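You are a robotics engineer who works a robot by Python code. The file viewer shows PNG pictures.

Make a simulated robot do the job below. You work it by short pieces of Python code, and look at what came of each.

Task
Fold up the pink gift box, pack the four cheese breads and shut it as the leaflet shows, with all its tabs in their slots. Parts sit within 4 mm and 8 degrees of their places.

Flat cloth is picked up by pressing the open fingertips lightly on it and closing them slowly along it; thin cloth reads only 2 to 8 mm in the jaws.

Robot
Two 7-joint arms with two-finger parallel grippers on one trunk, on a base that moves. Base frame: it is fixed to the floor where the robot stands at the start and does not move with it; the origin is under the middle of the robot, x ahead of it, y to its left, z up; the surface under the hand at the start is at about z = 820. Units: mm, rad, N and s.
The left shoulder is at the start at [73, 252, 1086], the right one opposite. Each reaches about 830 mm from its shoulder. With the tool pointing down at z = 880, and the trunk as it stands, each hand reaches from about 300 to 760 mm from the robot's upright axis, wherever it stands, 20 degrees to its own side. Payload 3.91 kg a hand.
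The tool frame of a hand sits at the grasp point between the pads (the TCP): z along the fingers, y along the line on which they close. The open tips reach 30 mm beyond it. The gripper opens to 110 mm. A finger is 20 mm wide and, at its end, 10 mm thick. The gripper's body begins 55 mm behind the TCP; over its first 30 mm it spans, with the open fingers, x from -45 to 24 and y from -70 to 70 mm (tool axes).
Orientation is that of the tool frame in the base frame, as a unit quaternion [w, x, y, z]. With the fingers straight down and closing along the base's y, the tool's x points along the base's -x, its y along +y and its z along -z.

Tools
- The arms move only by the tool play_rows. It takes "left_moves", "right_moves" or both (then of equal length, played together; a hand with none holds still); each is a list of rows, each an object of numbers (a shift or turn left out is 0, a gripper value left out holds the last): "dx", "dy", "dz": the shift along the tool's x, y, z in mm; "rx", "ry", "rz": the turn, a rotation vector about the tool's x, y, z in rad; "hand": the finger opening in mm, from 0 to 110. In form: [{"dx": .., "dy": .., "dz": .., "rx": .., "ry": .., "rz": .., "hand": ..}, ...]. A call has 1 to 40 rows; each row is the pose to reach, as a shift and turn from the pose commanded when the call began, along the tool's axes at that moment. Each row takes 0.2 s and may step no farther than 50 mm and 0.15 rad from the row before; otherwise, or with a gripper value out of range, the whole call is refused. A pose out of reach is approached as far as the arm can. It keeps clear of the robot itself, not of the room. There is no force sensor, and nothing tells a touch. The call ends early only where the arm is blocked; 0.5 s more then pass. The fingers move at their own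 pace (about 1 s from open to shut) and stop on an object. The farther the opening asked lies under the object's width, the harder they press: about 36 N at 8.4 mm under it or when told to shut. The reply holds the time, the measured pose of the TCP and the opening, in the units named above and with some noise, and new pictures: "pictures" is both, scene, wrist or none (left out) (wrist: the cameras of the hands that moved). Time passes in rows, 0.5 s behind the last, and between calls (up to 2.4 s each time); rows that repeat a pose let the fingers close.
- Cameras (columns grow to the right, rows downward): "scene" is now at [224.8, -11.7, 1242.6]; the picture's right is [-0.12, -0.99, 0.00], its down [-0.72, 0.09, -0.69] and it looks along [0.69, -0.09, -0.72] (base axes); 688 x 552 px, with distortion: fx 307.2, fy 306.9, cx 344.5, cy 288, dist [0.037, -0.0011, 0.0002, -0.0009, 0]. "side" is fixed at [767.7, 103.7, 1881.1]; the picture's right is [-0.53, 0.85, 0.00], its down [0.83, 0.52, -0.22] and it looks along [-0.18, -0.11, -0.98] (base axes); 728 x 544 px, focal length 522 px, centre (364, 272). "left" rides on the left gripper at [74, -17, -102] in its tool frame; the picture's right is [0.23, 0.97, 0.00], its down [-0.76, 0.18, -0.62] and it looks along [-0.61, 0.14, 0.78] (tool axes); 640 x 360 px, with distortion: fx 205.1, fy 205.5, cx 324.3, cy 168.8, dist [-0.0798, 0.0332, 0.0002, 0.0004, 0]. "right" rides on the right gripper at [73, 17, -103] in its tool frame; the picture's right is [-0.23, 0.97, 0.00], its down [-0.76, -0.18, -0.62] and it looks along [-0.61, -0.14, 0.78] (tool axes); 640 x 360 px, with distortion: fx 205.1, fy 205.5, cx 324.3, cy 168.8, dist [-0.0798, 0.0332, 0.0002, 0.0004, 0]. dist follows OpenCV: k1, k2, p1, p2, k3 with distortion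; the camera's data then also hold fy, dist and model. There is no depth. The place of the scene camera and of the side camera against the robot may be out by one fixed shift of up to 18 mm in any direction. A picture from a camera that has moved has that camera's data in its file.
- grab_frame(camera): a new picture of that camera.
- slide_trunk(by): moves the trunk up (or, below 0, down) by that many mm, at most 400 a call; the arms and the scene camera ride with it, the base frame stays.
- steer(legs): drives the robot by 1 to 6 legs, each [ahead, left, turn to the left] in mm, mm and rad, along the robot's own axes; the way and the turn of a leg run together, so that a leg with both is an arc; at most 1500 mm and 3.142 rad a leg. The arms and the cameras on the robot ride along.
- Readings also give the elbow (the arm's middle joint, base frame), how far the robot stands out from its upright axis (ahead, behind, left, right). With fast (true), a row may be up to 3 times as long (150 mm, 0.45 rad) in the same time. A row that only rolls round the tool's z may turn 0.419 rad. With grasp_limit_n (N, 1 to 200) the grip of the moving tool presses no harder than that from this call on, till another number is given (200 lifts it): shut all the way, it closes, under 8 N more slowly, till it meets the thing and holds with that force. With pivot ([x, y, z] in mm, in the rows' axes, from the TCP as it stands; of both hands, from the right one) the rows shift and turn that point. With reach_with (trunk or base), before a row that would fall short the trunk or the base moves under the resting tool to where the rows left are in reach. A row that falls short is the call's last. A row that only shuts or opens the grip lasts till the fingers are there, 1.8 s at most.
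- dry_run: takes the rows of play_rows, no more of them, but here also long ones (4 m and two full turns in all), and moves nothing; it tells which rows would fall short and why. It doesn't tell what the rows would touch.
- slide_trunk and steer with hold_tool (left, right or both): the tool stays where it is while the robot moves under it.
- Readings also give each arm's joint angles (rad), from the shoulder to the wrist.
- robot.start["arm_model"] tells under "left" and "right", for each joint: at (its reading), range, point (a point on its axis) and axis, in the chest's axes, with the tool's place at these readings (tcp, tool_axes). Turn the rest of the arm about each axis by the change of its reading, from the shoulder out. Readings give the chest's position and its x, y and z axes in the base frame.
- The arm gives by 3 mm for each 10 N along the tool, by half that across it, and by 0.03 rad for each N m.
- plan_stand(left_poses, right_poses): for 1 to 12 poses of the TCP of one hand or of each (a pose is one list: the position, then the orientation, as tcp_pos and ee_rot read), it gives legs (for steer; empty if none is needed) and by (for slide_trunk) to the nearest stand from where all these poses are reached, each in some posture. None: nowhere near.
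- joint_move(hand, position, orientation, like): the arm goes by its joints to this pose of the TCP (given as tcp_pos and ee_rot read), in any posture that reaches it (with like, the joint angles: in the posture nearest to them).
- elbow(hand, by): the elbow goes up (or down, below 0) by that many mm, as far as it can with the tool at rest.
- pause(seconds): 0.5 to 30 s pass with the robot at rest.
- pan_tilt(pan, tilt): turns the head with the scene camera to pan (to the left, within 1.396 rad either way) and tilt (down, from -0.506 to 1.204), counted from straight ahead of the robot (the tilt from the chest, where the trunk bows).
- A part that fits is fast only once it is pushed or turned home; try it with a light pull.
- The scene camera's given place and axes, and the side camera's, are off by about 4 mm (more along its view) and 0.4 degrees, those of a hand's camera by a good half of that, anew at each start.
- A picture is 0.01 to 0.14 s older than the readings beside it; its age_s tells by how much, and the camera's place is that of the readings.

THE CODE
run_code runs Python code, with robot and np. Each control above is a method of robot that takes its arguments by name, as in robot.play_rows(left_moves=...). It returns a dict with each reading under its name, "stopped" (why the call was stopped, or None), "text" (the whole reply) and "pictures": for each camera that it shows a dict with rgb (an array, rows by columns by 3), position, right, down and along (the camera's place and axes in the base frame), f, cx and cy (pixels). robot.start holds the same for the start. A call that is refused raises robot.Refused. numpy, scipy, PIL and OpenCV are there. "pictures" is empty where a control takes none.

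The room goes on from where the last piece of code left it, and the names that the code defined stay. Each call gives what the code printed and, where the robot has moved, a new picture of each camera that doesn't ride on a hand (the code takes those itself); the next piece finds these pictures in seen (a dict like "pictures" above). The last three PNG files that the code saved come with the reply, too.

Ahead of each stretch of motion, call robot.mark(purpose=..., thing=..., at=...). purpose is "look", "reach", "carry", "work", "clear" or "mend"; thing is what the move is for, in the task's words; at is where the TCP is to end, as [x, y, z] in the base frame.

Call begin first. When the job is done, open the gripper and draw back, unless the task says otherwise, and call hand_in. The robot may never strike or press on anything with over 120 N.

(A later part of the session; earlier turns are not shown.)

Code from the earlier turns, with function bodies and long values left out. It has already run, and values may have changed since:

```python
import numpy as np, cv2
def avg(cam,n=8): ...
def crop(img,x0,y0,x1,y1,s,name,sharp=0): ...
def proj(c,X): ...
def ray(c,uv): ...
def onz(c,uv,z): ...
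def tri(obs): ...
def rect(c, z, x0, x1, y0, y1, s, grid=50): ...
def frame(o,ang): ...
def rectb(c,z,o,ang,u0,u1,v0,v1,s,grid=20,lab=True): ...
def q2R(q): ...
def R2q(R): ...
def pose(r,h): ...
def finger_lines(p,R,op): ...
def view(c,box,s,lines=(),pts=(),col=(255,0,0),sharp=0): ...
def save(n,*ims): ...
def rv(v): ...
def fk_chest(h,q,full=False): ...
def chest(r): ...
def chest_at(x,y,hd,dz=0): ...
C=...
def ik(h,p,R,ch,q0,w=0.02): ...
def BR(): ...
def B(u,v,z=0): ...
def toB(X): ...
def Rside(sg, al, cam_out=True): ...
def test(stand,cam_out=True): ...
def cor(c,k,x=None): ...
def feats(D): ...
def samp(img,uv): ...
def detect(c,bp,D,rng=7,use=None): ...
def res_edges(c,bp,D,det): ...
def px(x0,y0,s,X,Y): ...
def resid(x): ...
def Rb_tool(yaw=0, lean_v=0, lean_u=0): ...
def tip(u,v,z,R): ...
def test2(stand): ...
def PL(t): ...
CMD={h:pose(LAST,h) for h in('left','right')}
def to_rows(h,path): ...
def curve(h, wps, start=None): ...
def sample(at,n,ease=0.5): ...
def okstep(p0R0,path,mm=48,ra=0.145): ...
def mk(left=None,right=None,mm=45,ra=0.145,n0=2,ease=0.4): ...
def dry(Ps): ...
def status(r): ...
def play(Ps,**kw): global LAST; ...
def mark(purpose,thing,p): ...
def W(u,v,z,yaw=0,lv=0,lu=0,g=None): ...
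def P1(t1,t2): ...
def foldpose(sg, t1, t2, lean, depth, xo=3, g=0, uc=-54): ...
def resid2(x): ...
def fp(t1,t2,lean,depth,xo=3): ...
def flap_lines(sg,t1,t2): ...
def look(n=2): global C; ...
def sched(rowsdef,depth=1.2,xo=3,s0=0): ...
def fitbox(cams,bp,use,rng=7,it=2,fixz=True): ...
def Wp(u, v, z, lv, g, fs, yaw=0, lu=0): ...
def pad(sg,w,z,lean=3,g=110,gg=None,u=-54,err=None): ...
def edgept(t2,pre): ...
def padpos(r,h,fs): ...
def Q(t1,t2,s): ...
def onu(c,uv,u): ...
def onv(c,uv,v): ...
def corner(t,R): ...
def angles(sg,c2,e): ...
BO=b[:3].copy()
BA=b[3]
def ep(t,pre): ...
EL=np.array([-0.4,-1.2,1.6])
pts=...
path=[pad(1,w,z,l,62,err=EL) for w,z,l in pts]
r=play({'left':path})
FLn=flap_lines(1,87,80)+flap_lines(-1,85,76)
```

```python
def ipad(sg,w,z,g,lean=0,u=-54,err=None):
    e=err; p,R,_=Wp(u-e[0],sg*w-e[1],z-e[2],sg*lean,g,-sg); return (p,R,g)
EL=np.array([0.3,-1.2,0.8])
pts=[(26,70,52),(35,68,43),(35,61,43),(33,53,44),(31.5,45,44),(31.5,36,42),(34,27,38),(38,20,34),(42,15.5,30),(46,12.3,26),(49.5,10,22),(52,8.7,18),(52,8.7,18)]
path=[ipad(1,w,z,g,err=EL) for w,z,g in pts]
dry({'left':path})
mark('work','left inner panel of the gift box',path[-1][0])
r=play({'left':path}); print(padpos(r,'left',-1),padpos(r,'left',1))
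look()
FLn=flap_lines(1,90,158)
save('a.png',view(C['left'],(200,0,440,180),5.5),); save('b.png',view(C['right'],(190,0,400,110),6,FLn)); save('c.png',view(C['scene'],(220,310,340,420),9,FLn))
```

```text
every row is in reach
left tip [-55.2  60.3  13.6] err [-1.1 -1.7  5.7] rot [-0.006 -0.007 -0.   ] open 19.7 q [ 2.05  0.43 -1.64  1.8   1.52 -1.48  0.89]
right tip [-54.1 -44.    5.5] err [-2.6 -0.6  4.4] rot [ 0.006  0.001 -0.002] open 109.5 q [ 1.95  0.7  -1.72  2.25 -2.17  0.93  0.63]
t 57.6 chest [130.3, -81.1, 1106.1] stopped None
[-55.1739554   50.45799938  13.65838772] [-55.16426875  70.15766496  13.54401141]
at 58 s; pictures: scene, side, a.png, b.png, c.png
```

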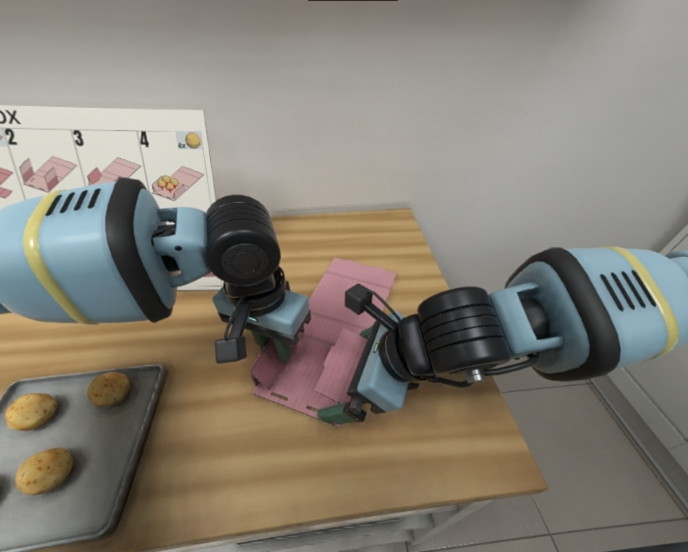

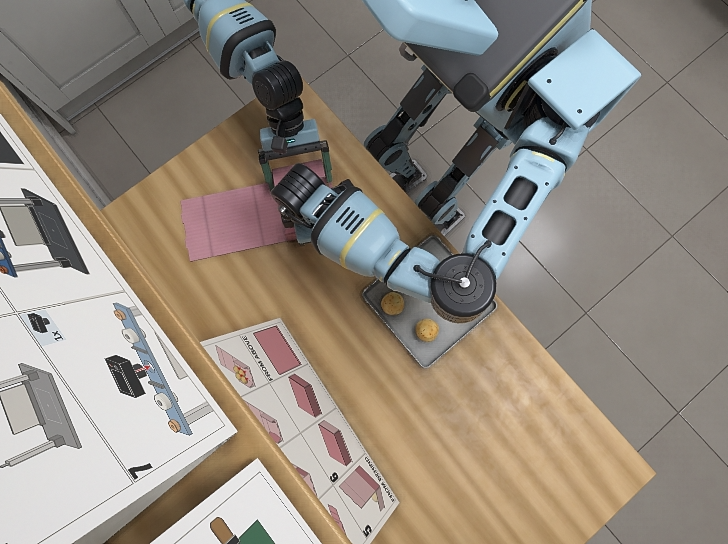

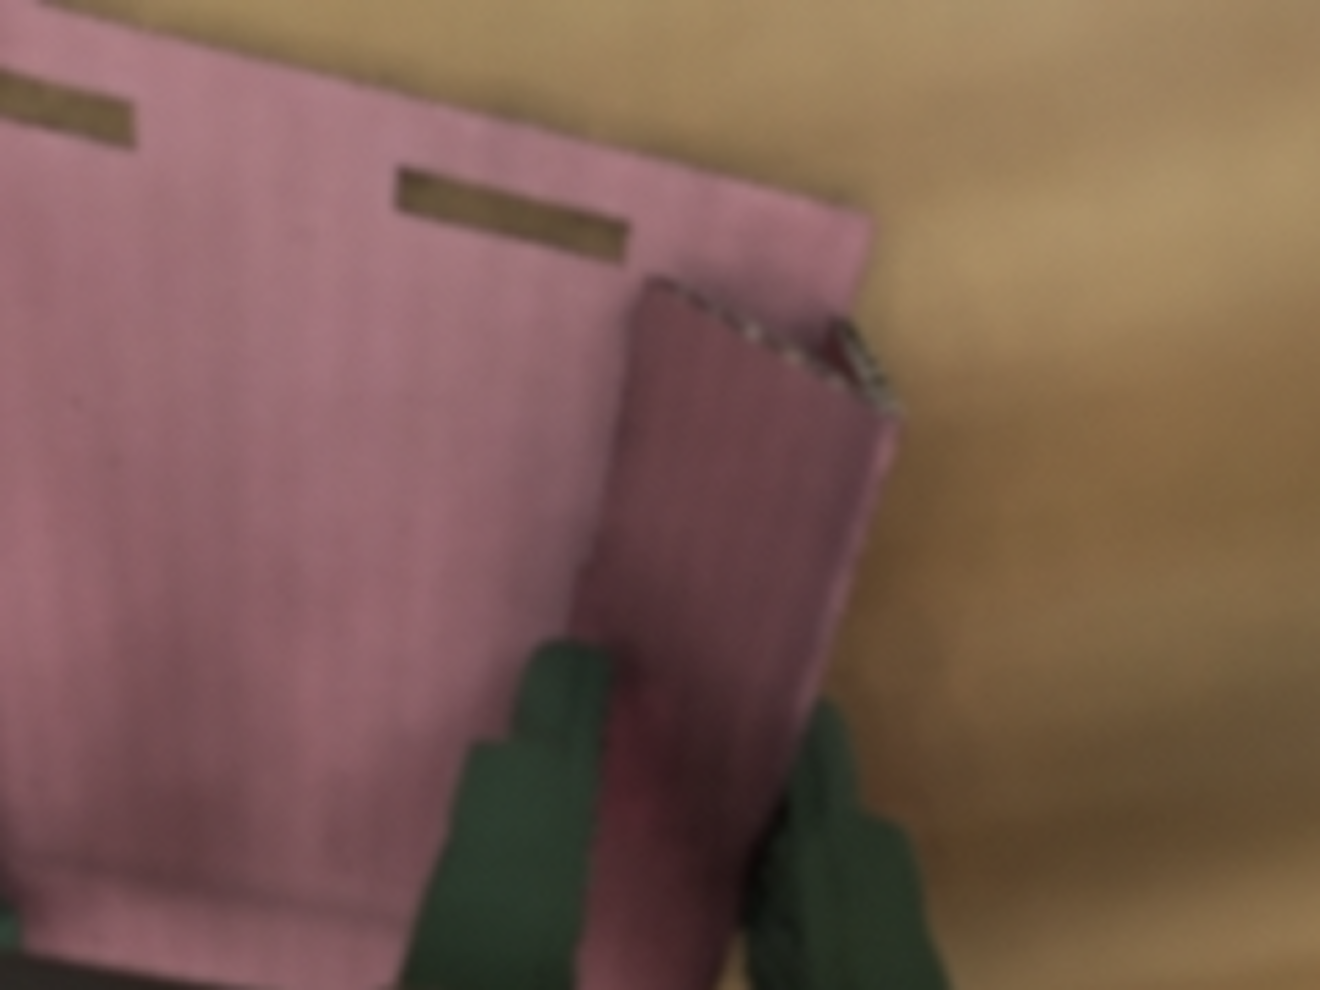

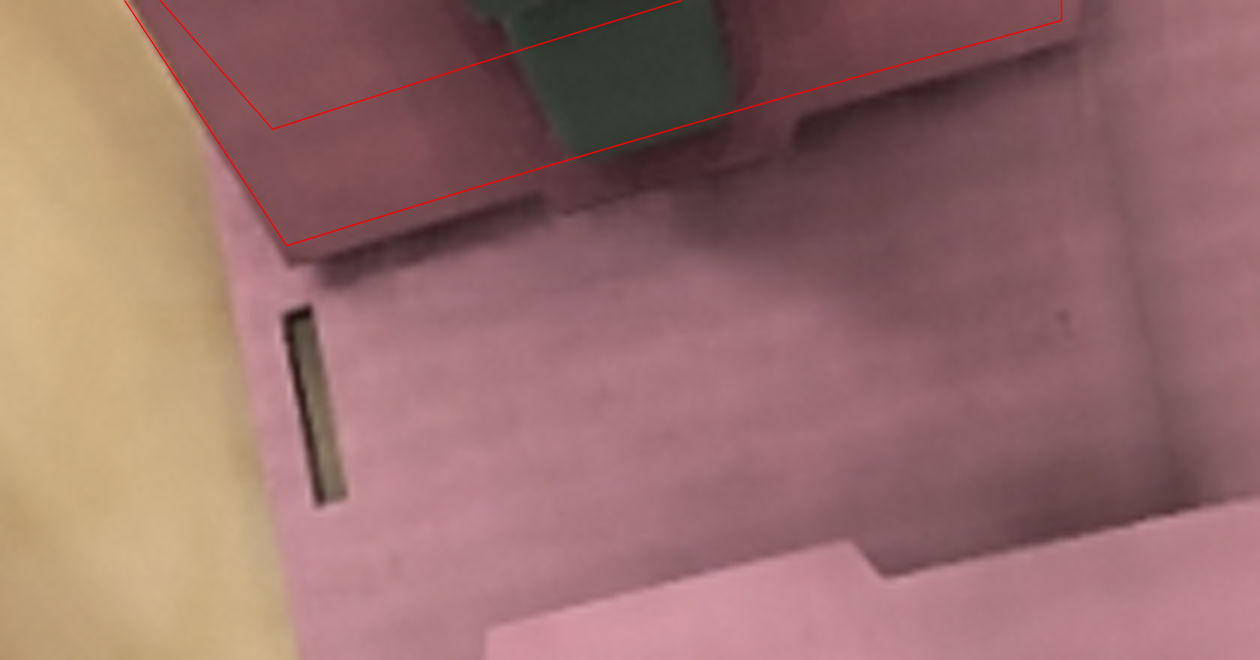

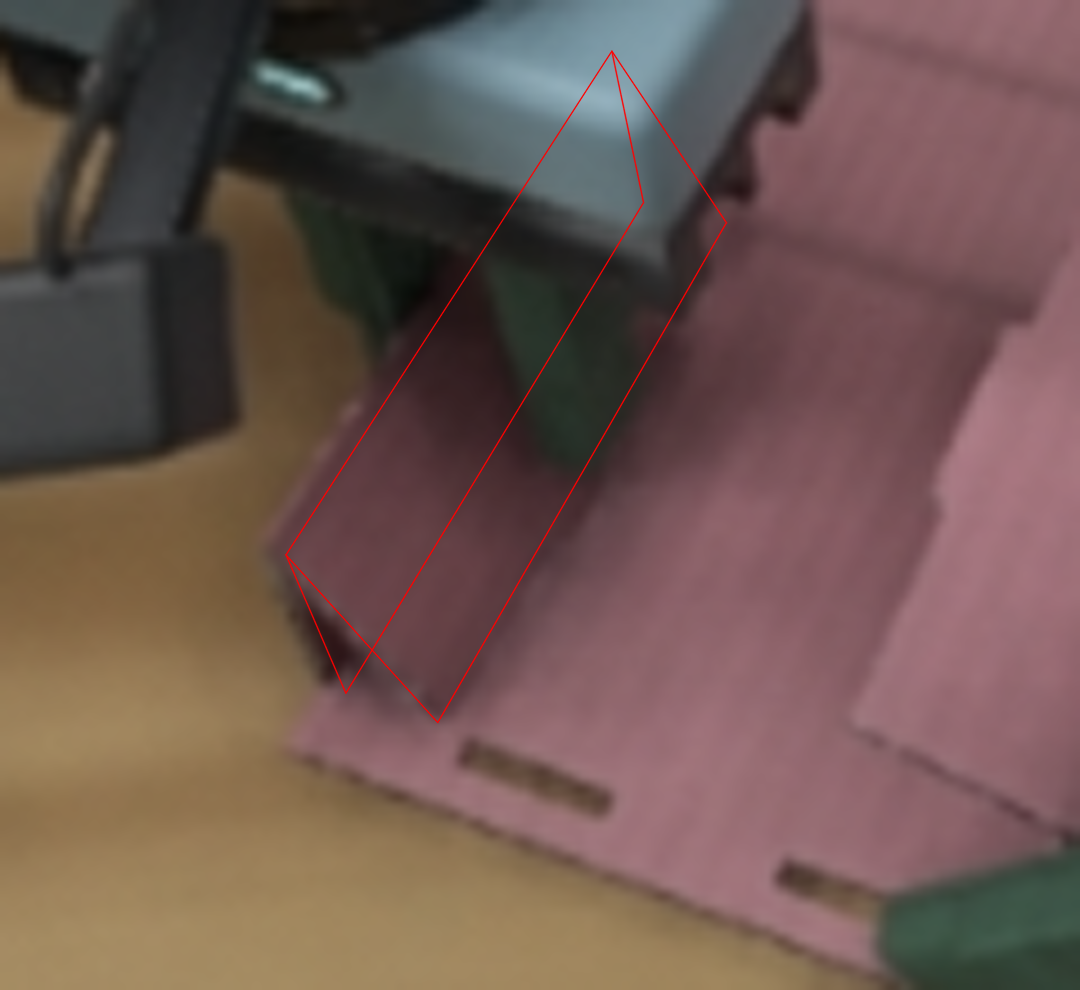

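```python
c=C['right']
print('tab edge',toB(onz(c,px(190,0,6,560,213),BO[2])),toB(onz(c,px(190,0,6,770,158),BO[2])))
print('front slot corners',[np.round(toB(onz(c,px(190,0,6,*q),BO[2])),1) for q in[(283,316),(311,306),(346,497),(317,505)]])
X,e=tri([(C['right'],px(190,0,6,293,265)),(C['left'],px(200,0,5.5,648,278))]); print('shoulder',toB(X),e)
c=C['left']
print('left cam: shoulder',onu(c,px(200,0,5.5,648,278),-105.7),'top',onu(c,px(200,0,5.5,893,410),-105.7),'slot',[np.round(toB(onz(c,px(200,0,5.5,*q),BO[2])),1) for q in[(400,168),(630,222),(625,266),(394,210)]],'lip',toB(onz(c,px(200,0,5.5,873,215),BO[2])))
```

```text
tab edge [-68.16433861  44.52147505   0.        ] [-40.10673806  43.93450954   0.        ]
front slot corners [array([-108.4,   41.9,    0. ]), array([-104.2,   42.1,    0. ]), array([-104.2,   15.7,    0. ]), array([-108.5,   15.7,    0. ])]
shoulder [-104.80547909   45.25418836    3.34339009] [array([-0.6,  1.1]), array([0.7, 1.5])]
left cam: shoulder [-105.7          44.63213926    4.56578636] top [-105.7          68.68084877   40.76625901] slot [array([-109.9,   15.1,    0. ]), array([-110.2,   41.4,    0. ]), array([-105.7,   41.7,    0. ]), array([-105.6,   14.7,    0. ])] lip [-117.27319085   68.27143866    0.        ]
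at 58 s; pictures: none, as the robot has not moved
```

```python
EL=np.array([0.0,-1.4,0.8])
pts=[(52.5,11.5,18),(55,12.3,14.5),(55.3,12,14),(55.3,11.5,14)]
path=[ipad(1,w,z,g,err=EL) for w,z,g in pts]
mark('work','left tab into its slot',path[-1][0])
r=play({'left':path}); print(padpos(r,'left',-1),padpos(r,'left',1))
look()
save('a.png',view(C['left'],(200,0,440,180),5.5),); save('b.png',view(C['right'],(190,0,400,110),6))
```

```text
left tip [-54.4  59.7  13.2] err [-0.5 -3.6  2.5] rot [-0.013 -0.005 -0.   ] open 19.0 q [ 2.05  0.43 -1.64  1.8   1.52 -1.48  0.88]
right tip [-53.4 -42.5   6.6] err [-1.9  0.8  5.5] rot [ 0.007  0.001 -0.004] open 109.5 q [ 1.94  0.7  -1.72  2.25 -2.17  0.93  0.64]
t 58.6 chest [130.6, -81.2, 1106.0] stopped None
[-54.35944137  50.18487317  13.3253841 ] [-54.34980634  69.18329247  13.08049361]
at 59 s; pictures: scene, side, a.png, b.png
```

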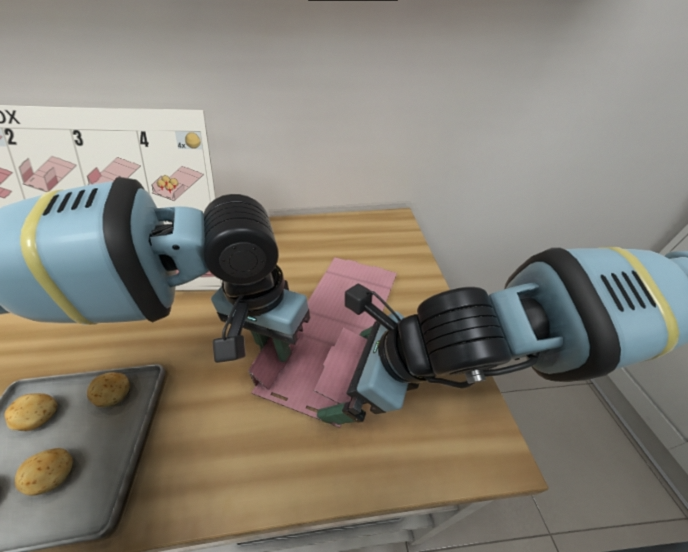

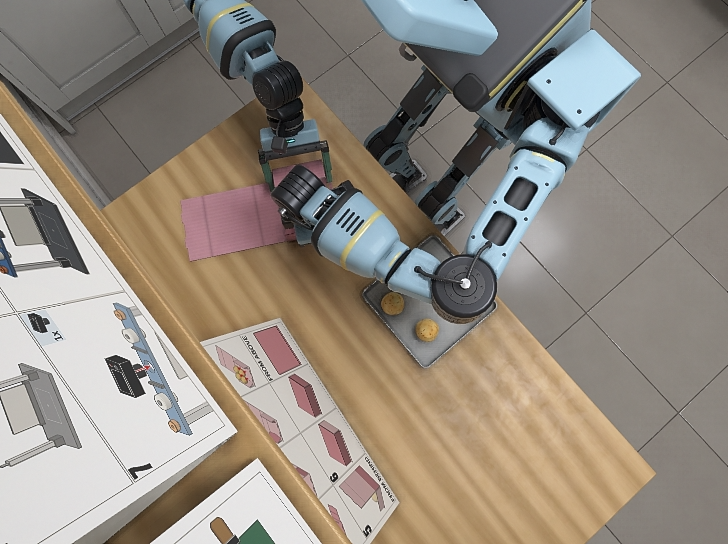

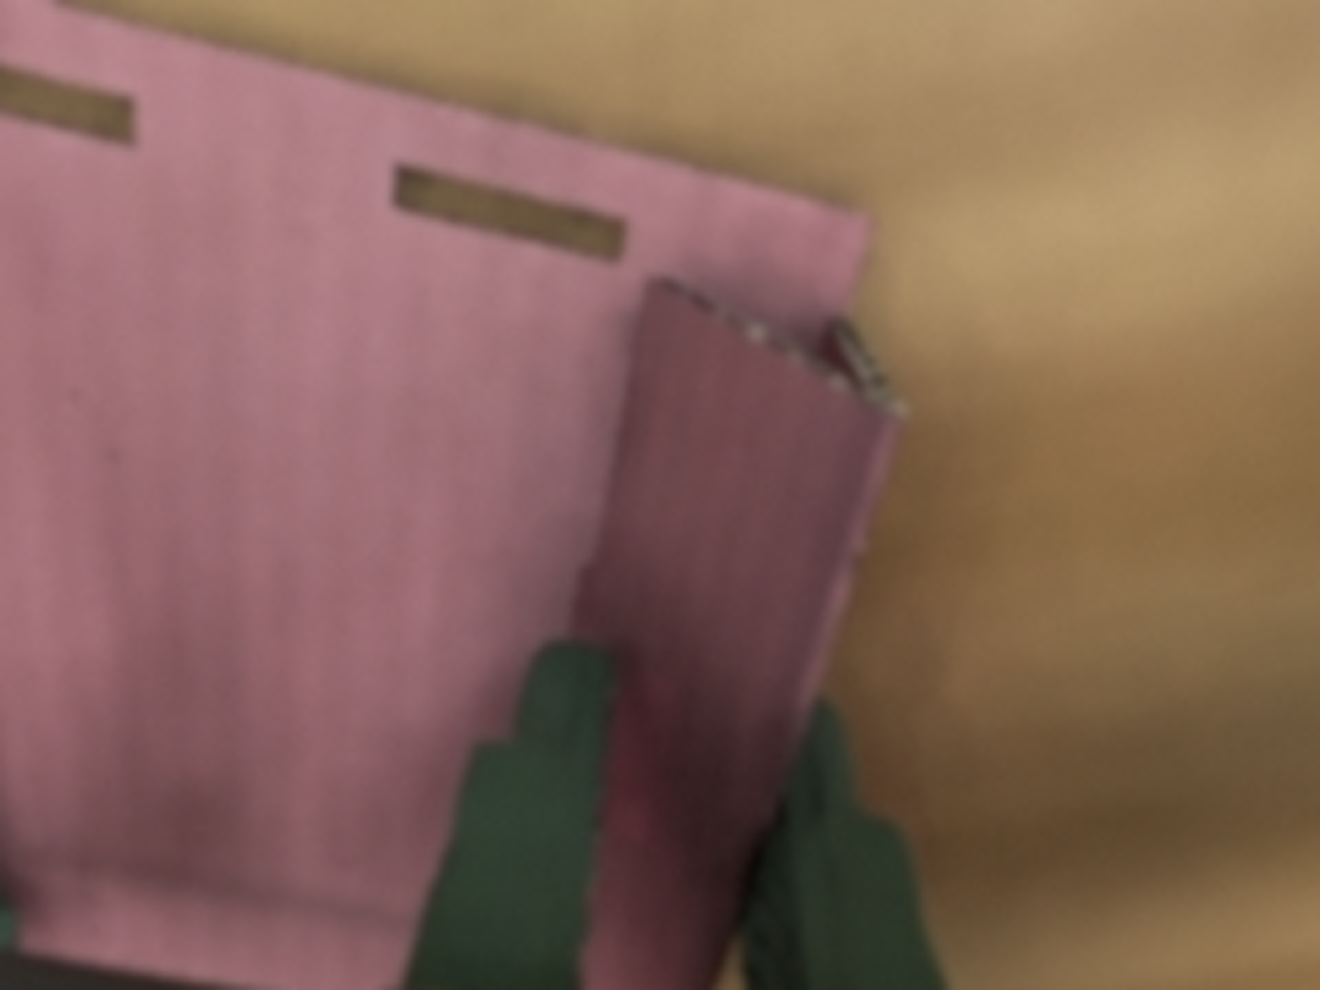

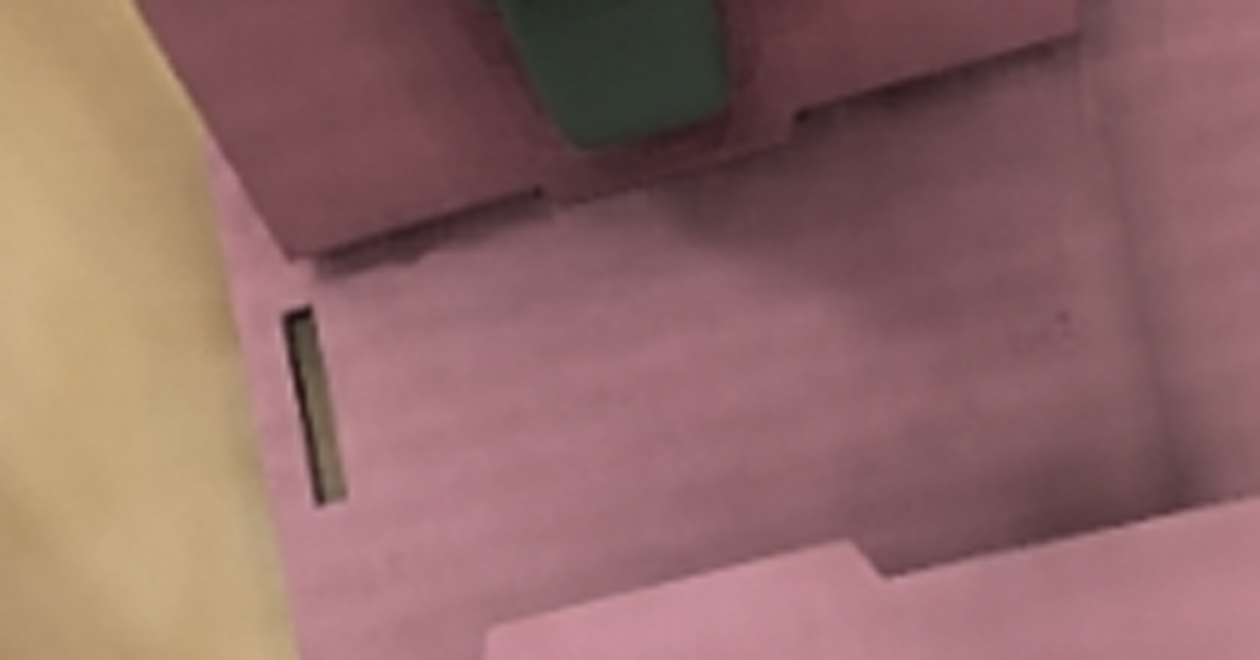

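```python
def wallgrip(sg,lean,g,w=61.6,z=13,err=None,u=-54):
    a=np.radians(lean); d=np.array([w-67.8,z+1.3]); q=np.array([67.8+d[0]*np.cos(a)+d[1]*np.sin(a),-1.3-d[0]*np.sin(a)+d[1]*np.cos(a)])
    return W(u-err[0],sg*q[0]-err[1],q[1]-err[2],0,sg*lean,0,g)
path=[wallgrip(1,l,14,err=EL) for l in(2,4.5,7,7)]
mark('work','left tab into its slot',path[-1][0])
r=play({'left':path}); print(padpos(r,'left',-1),padpos(r,'left',1))
look()
save('a.png',view(C['left'],(200,0,440,180),5.5),); save('b.png',view(C['right'],(190,0,400,110),6))
```

```text
left tip [-55.3  62.9  14. ] err [-1.2 -1.9  1.2] rot [-0.001  0.002 -0.002] open 14.2 q [ 2.02  0.48 -1.59  1.78  1.58 -1.44  0.81]
right tip [-53.4 -42.4   6.6] err [-1.9  0.9  5.5] rot [ 0.007  0.001 -0.004] open 109.5 q [ 1.94  0.7  -1.72  2.25 -2.17  0.93  0.64]
t 59.5 chest [131.6, -80.4, 1105.7] stopped None
[-55.27187698  55.84906297  14.89443695] [-55.24518578  69.94230719  13.15669268]
at 60 s; pictures: scene, side, a.png, b.png
```

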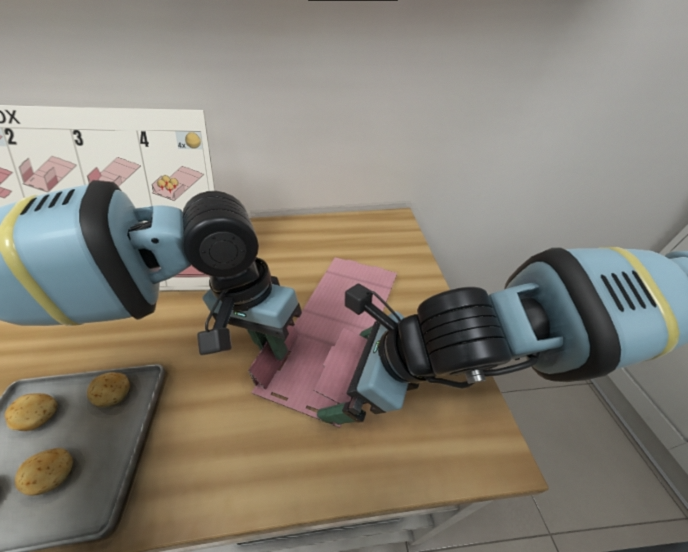

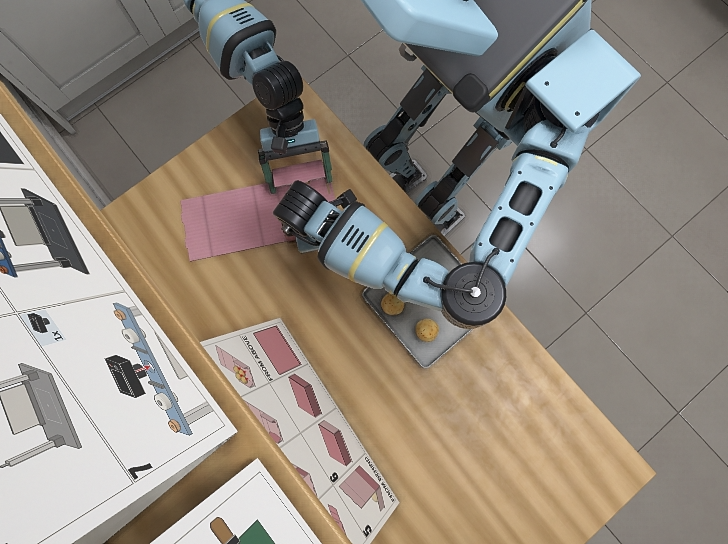

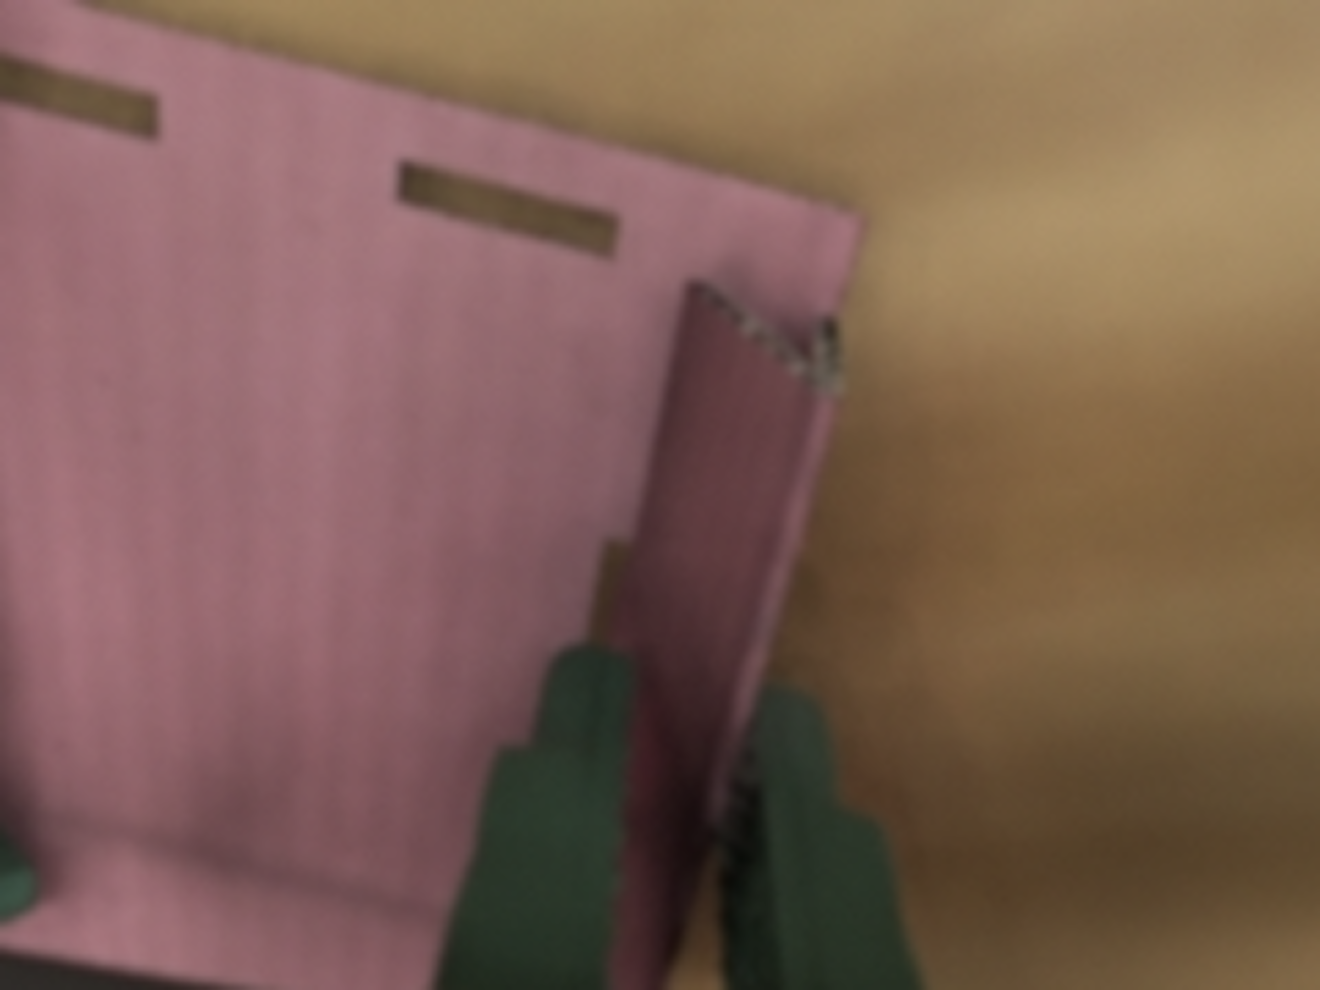

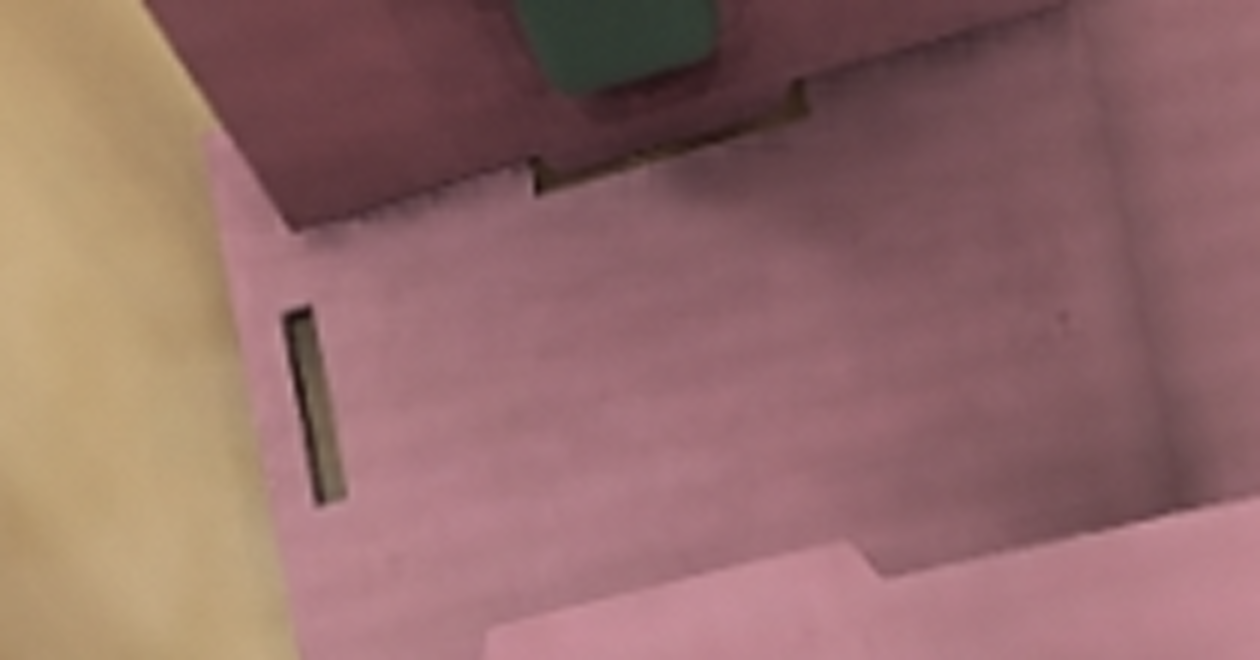

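```python
EL=np.array([-0.8,-1.7,1.0])
path=[wallgrip(1,l,14,w=62,z=z,err=EL) for l,z in((5,13),(2,12.6),(-1,12),(-2.5,11.5))]
mark('work','left tab into its slot',path[-1][0])
r=play({'left':path}); print(padpos(r,'left',-1),padpos(r,'left',1))
look()
save('a.png',view(C['left'],(200,0,440,180),5.5),); save('b.png',view(C['right'],(190,0,400,110),6))
```

```text
left tip [-53.6  63.2  14.2] err [-0.5  0.1  4. ] rot [-0.002 -0.002  0.003] open 15.1 q [ 2.07  0.4  -1.67  1.79  1.5  -1.51  0.91]
right tip [-53.4 -42.5   6.6] err [-1.9  0.9  5.5] rot [ 0.005  0.    -0.006] open 109.5 q [ 1.94  0.7  -1.72  2.25 -2.17  0.93  0.64]
t 60.6 chest [131.3, -80.2, 1107.1] stopped None
[-53.62223676  55.63934285  13.90933121] [-53.6713023   70.72592979  14.54374982]
at 61 s; pictures: scene, side, a.png, b.png
```

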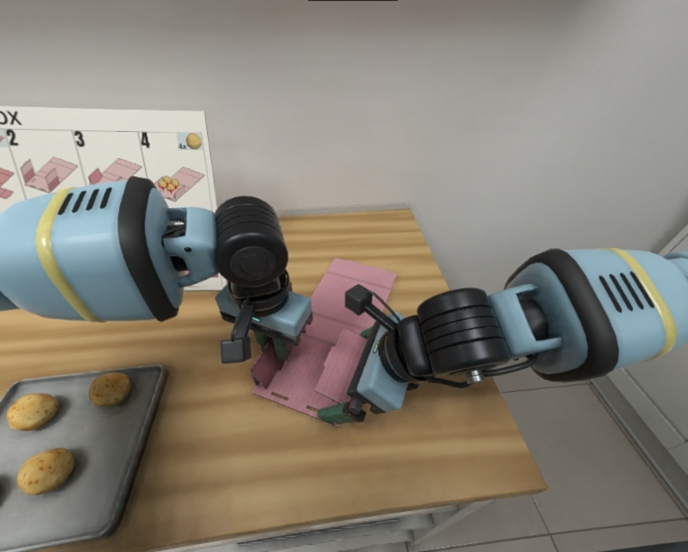

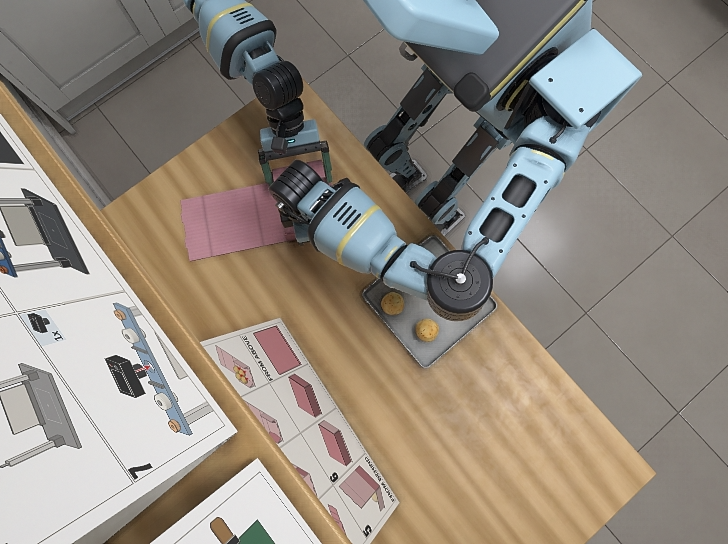

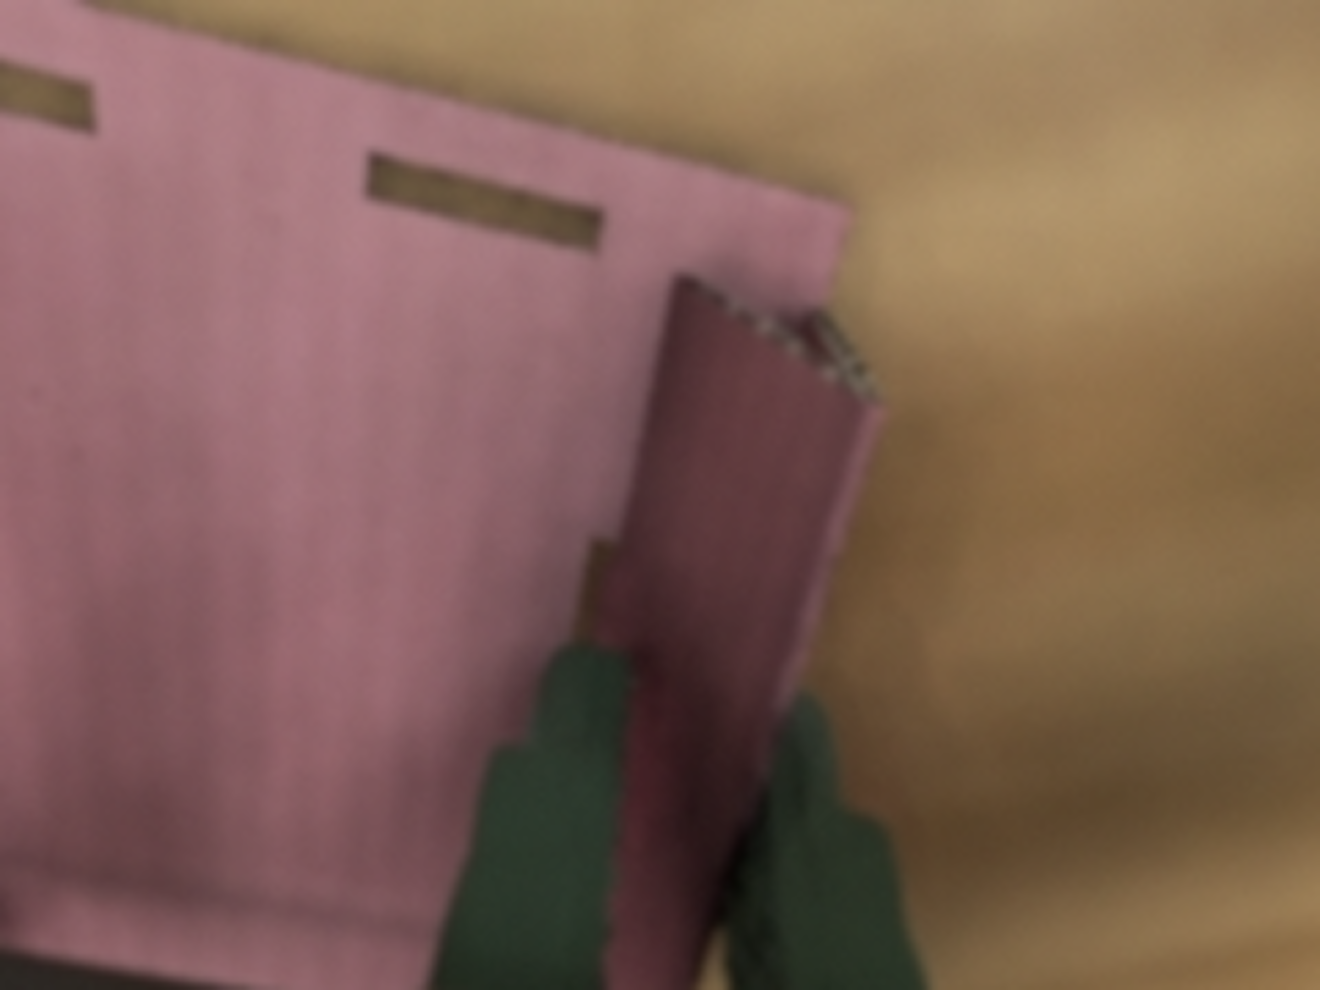

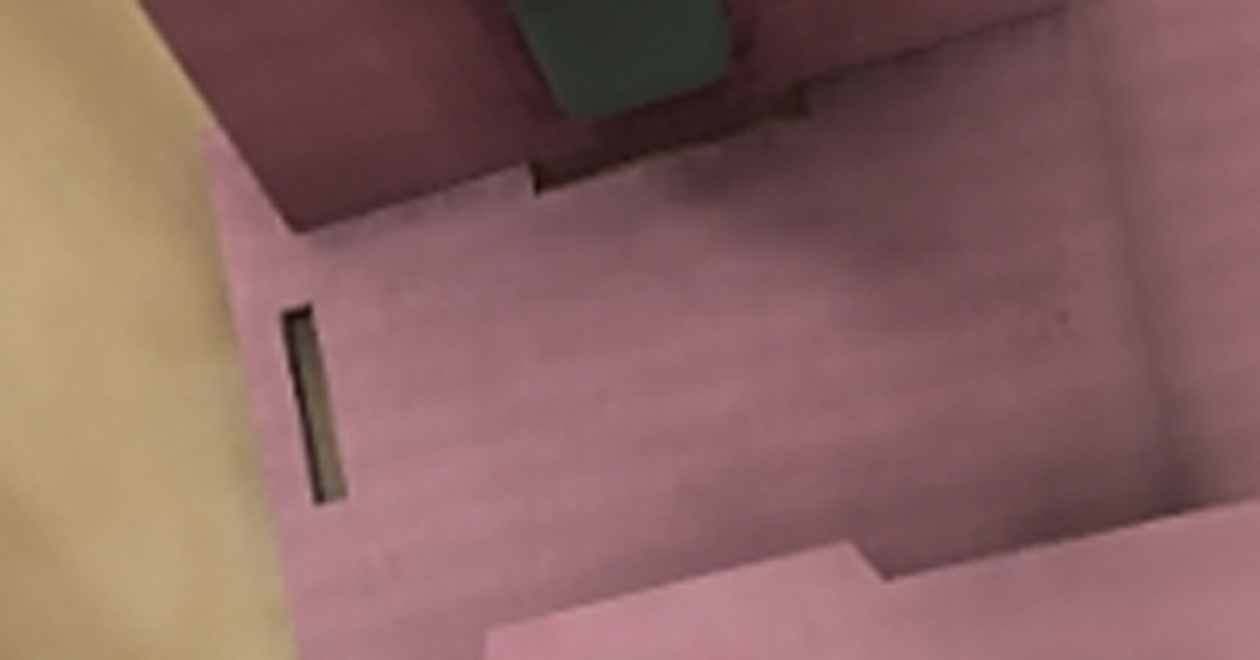

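```python
EL=np.array([-0.5,-1.0,1.0])
path=[W(-53.5,w+1,z-1,0,l,0,g) for w,z,l,g in[(61.5,13.5,-1.5,20),(60,15,-0.5,28),(59.5,25,0,32),(60,45,1,34),(62,62,3,36)]]
mark('clear','left side wall of the gift box',path[-1][0])
r=play({'left':path})
look()
FLn=flap_lines(1,90,158)
save('a.png',view(C['left'],(200,0,440,180),5.5,FLn),); save('b.png',view(C['right'],(190,0,400,110),6))
```

```text
left tip [-53.4  62.3  61.2] err [ 0.1 -0.9  0.2] rot [0.007 0.    0.003] open 36.1 q [ 2.11  0.45 -1.57  1.79  1.61 -1.54  0.87]
right tip [-53.3 -42.4   6.6] err [-1.9  0.9  5.5] rot [ 0.007 -0.    -0.007] open 109.5 q [ 1.94  0.7  -1.72  2.25 -2.17  0.93  0.64]
t 62.6 chest [131.7, -80.6, 1107.1] stopped None
at 63 s; pictures: scene, side, a.png, b.png
```

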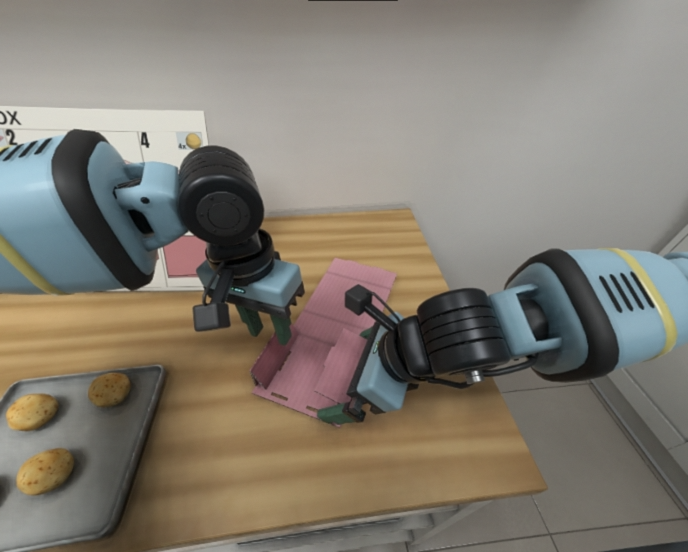

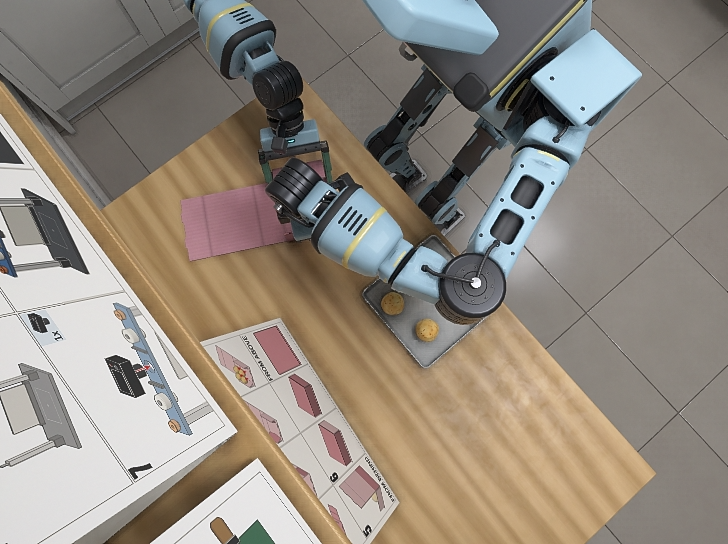

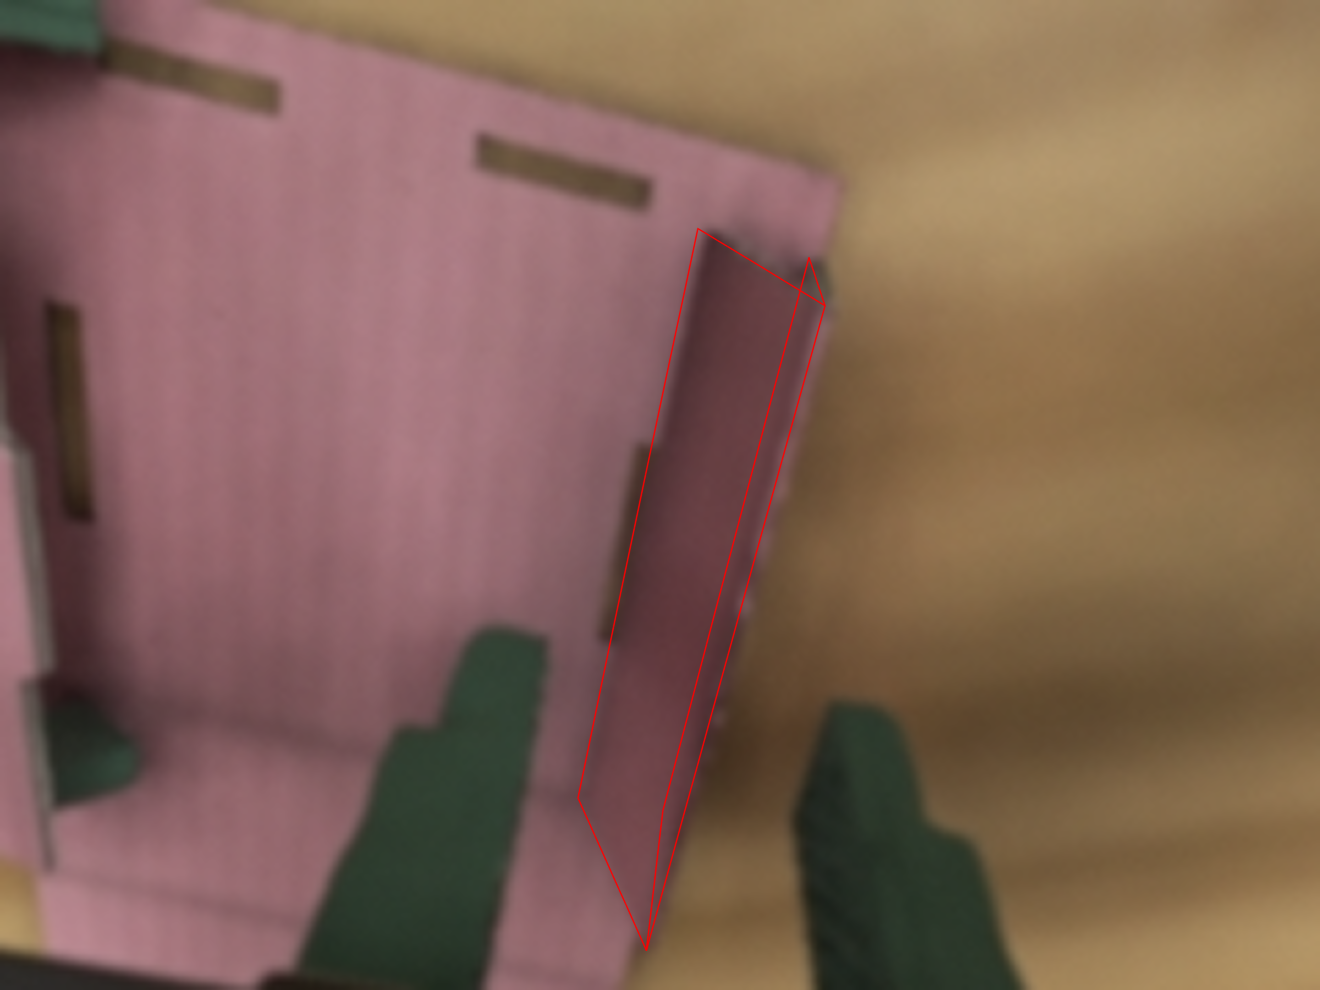

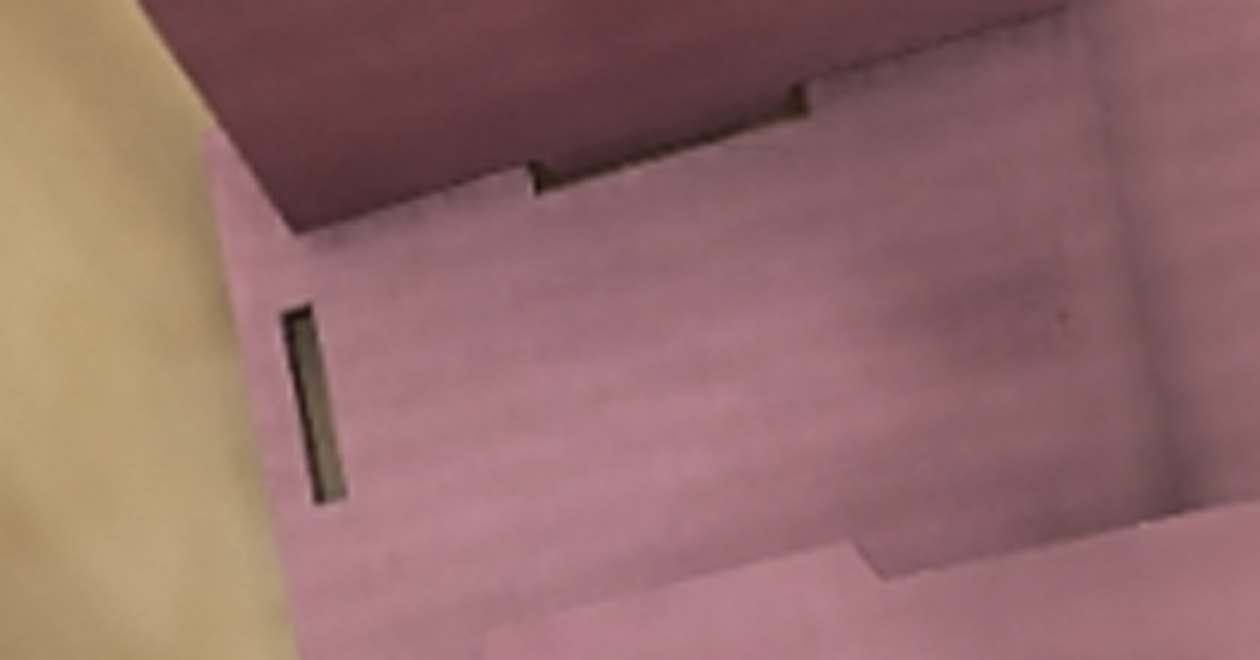

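```python
ER=np.array([-1.0,0.3,-0.4])
pr_=toB(CMD['right'][0]+CMD['right'][1][:,2]*30); print(pr_)
Ps=mk(left=[W(-53.5,70,68,0,14,0,12),W(-53.5,71,62,0,26,0,0),W(-53.5,70,56,0,30,0,0)],
      right=[W(pr_[0],pr_[1]-1,11,-90,-35,0,110),W(pr_[0],-84,64,-90,-33,0,108),W(-53,-76,88,-45,-18,0,65),ipad(-1,35,72,43,3,err=ER)])
print(len(Ps['left'])); dry(Ps)
print([ (np.round(toB(p+R@np.array([0,g/2,30])),0).tolist(),np.round(toB(p+R@np.array([0,-g/2,30])),0).tolist()) for p,R,g in Ps['right']])
```

```text
[-51.6 -43.5   1. ]
21
every row is in reach
[([3.0, -47.0, 20.0], [-107.0, -47.0, 20.0]), ([3.0, -63.0, 41.0], [-106.0, -63.0, 41.0]), ([3.0, -81.0, 60.0], [-106.0, -81.0, 60.0]), ([2.0, -84.0, 67.0], [-105.0, -84.0, 67.0]), ([0.0, -82.0, 73.0], [-104.0, -86.0, 71.0]), ([-3.0, -79.0, 79.0], [-101.0, -89.0, 74.0]), ([-7.0, -74.0, 85.0], [-98.0, -92.0, 77.0]), ([-12.0, -69.0, 89.0], [-94.0, -95.0, 78.0]), ([-17.0, -64.0, 93.0], [-89.0, -97.0, 79.0]), ([-23.0, -59.0, 95.0], [-83.0, -98.0, 80.0]), ([-28.0, -56.0, 95.0], [-78.0, -98.0, 81.0]), ([-31.0, -53.0, 95.0], [-75.0, -98.0, 81.0]), ([-35.0, -50.0, 94.0], [-71.0, -96.0, 81.0]), ([-38.0, -48.0, 92.0], [-68.0, -95.0, 81.0]), ([-41.0, -46.0, 90.0], [-65.0, -93.0, 80.0]), ([-44.0, -44.0, 88.0], [-62.0, -90.0, 79.0]), ([-47.0, -42.0, 85.0], [-60.0, -88.0, 78.0]), ([-49.0, -40.0, 82.0], [-58.0, -85.0, 76.0]), ([-50.0, -38.0, 79.0], [-56.0, -83.0, 74.0]), ([-52.0, -37.0, 75.0], [-54.0, -80.0, 72.0]), ([-53.0, -35.0, 72.0], [-53.0, -78.0, 70.0])]
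at 63 s; pictures: scene, side
```

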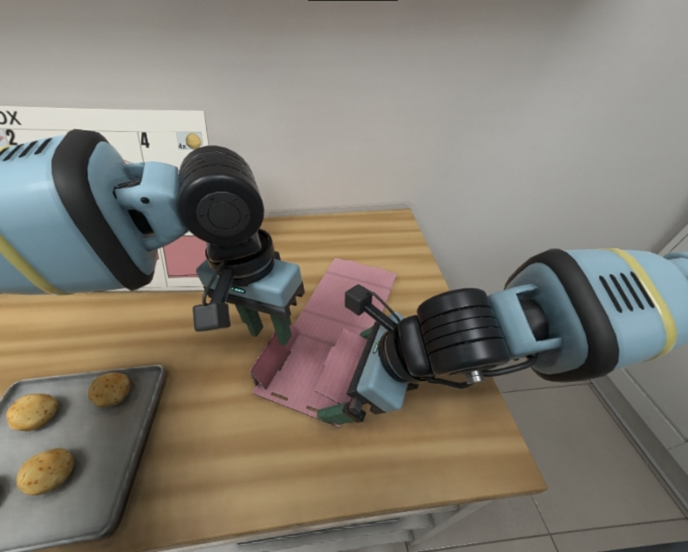

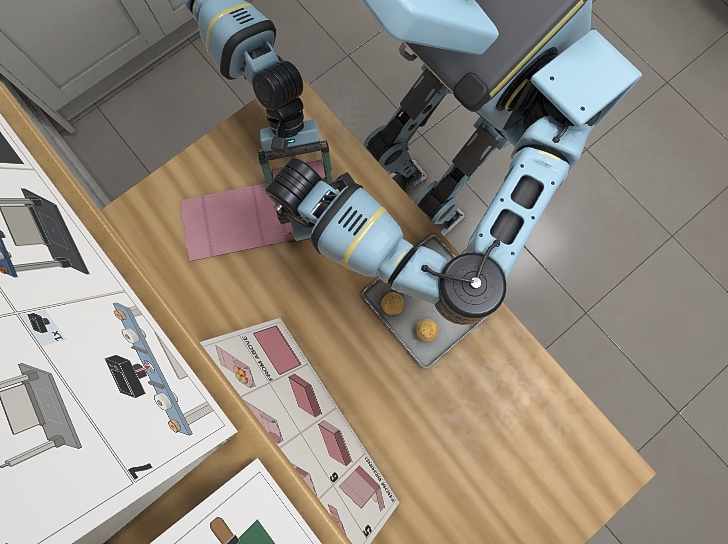

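```python
Ps=mk(left=[W(-53.5,70,66,0,14,0,10),W(-53.5,71,58,0,28,0,0),W(-53.5,69.5,42.5,0,30,0,0)],
      right=[W(pr_[0],pr_[1]-1,11,-90,-35,0,110),W(pr_[0],-84,64,-90,-33,0,108),W(-53,-76,88,-45,-18,0,65),ipad(-1,35,72,43,3,err=ER)])
mark('reach','right inner panel of the gift box',Ps['right'][-1][0])
r=play(Ps); print(padpos(r,'right',1))
look()
b=fitbox(['right'],np.r_[BO,BA],lambda p:p[0]>-3 and abs(p[1])<69 or p[0]<-110); print(toB(b[:3]))
FLn=flap_lines(-1,85,76)+flap_lines(1,90,158)
save('a.png',view(C['right'],(150,0,540,220),3.4,FLn)); save('b.png',view(C['left'],(100,0,440,200),4,FLn))
```

```text
left tip [-53.5  70.7  42.2] err [-0.1  1.3 -0.4] rot [-0.003 -0.003  0.001] open 0.4 q [ 1.91  0.63 -1.43  1.69  1.87 -1.34  0.52]
right tip [-52.2 -56.4  70.7] err [ 1.   0.3 -0.5] rot [ 0.002  0.006 -0.003] open 43.0 q [ 2.28  0.4  -1.71  1.98 -1.46  1.39 -1.08]
t 67.4 chest [131.9, -79.9, 1104.6] stopped None
[-52.10419077 -34.89972688  71.90743864]
{'right': (23, 0.27)} [ 545.8 -229.2  823. ] -45.17822020876317
[-0.86619159 -0.72792393  0.        ]
at 67 s; pictures: scene, side, a.png, b.png
```

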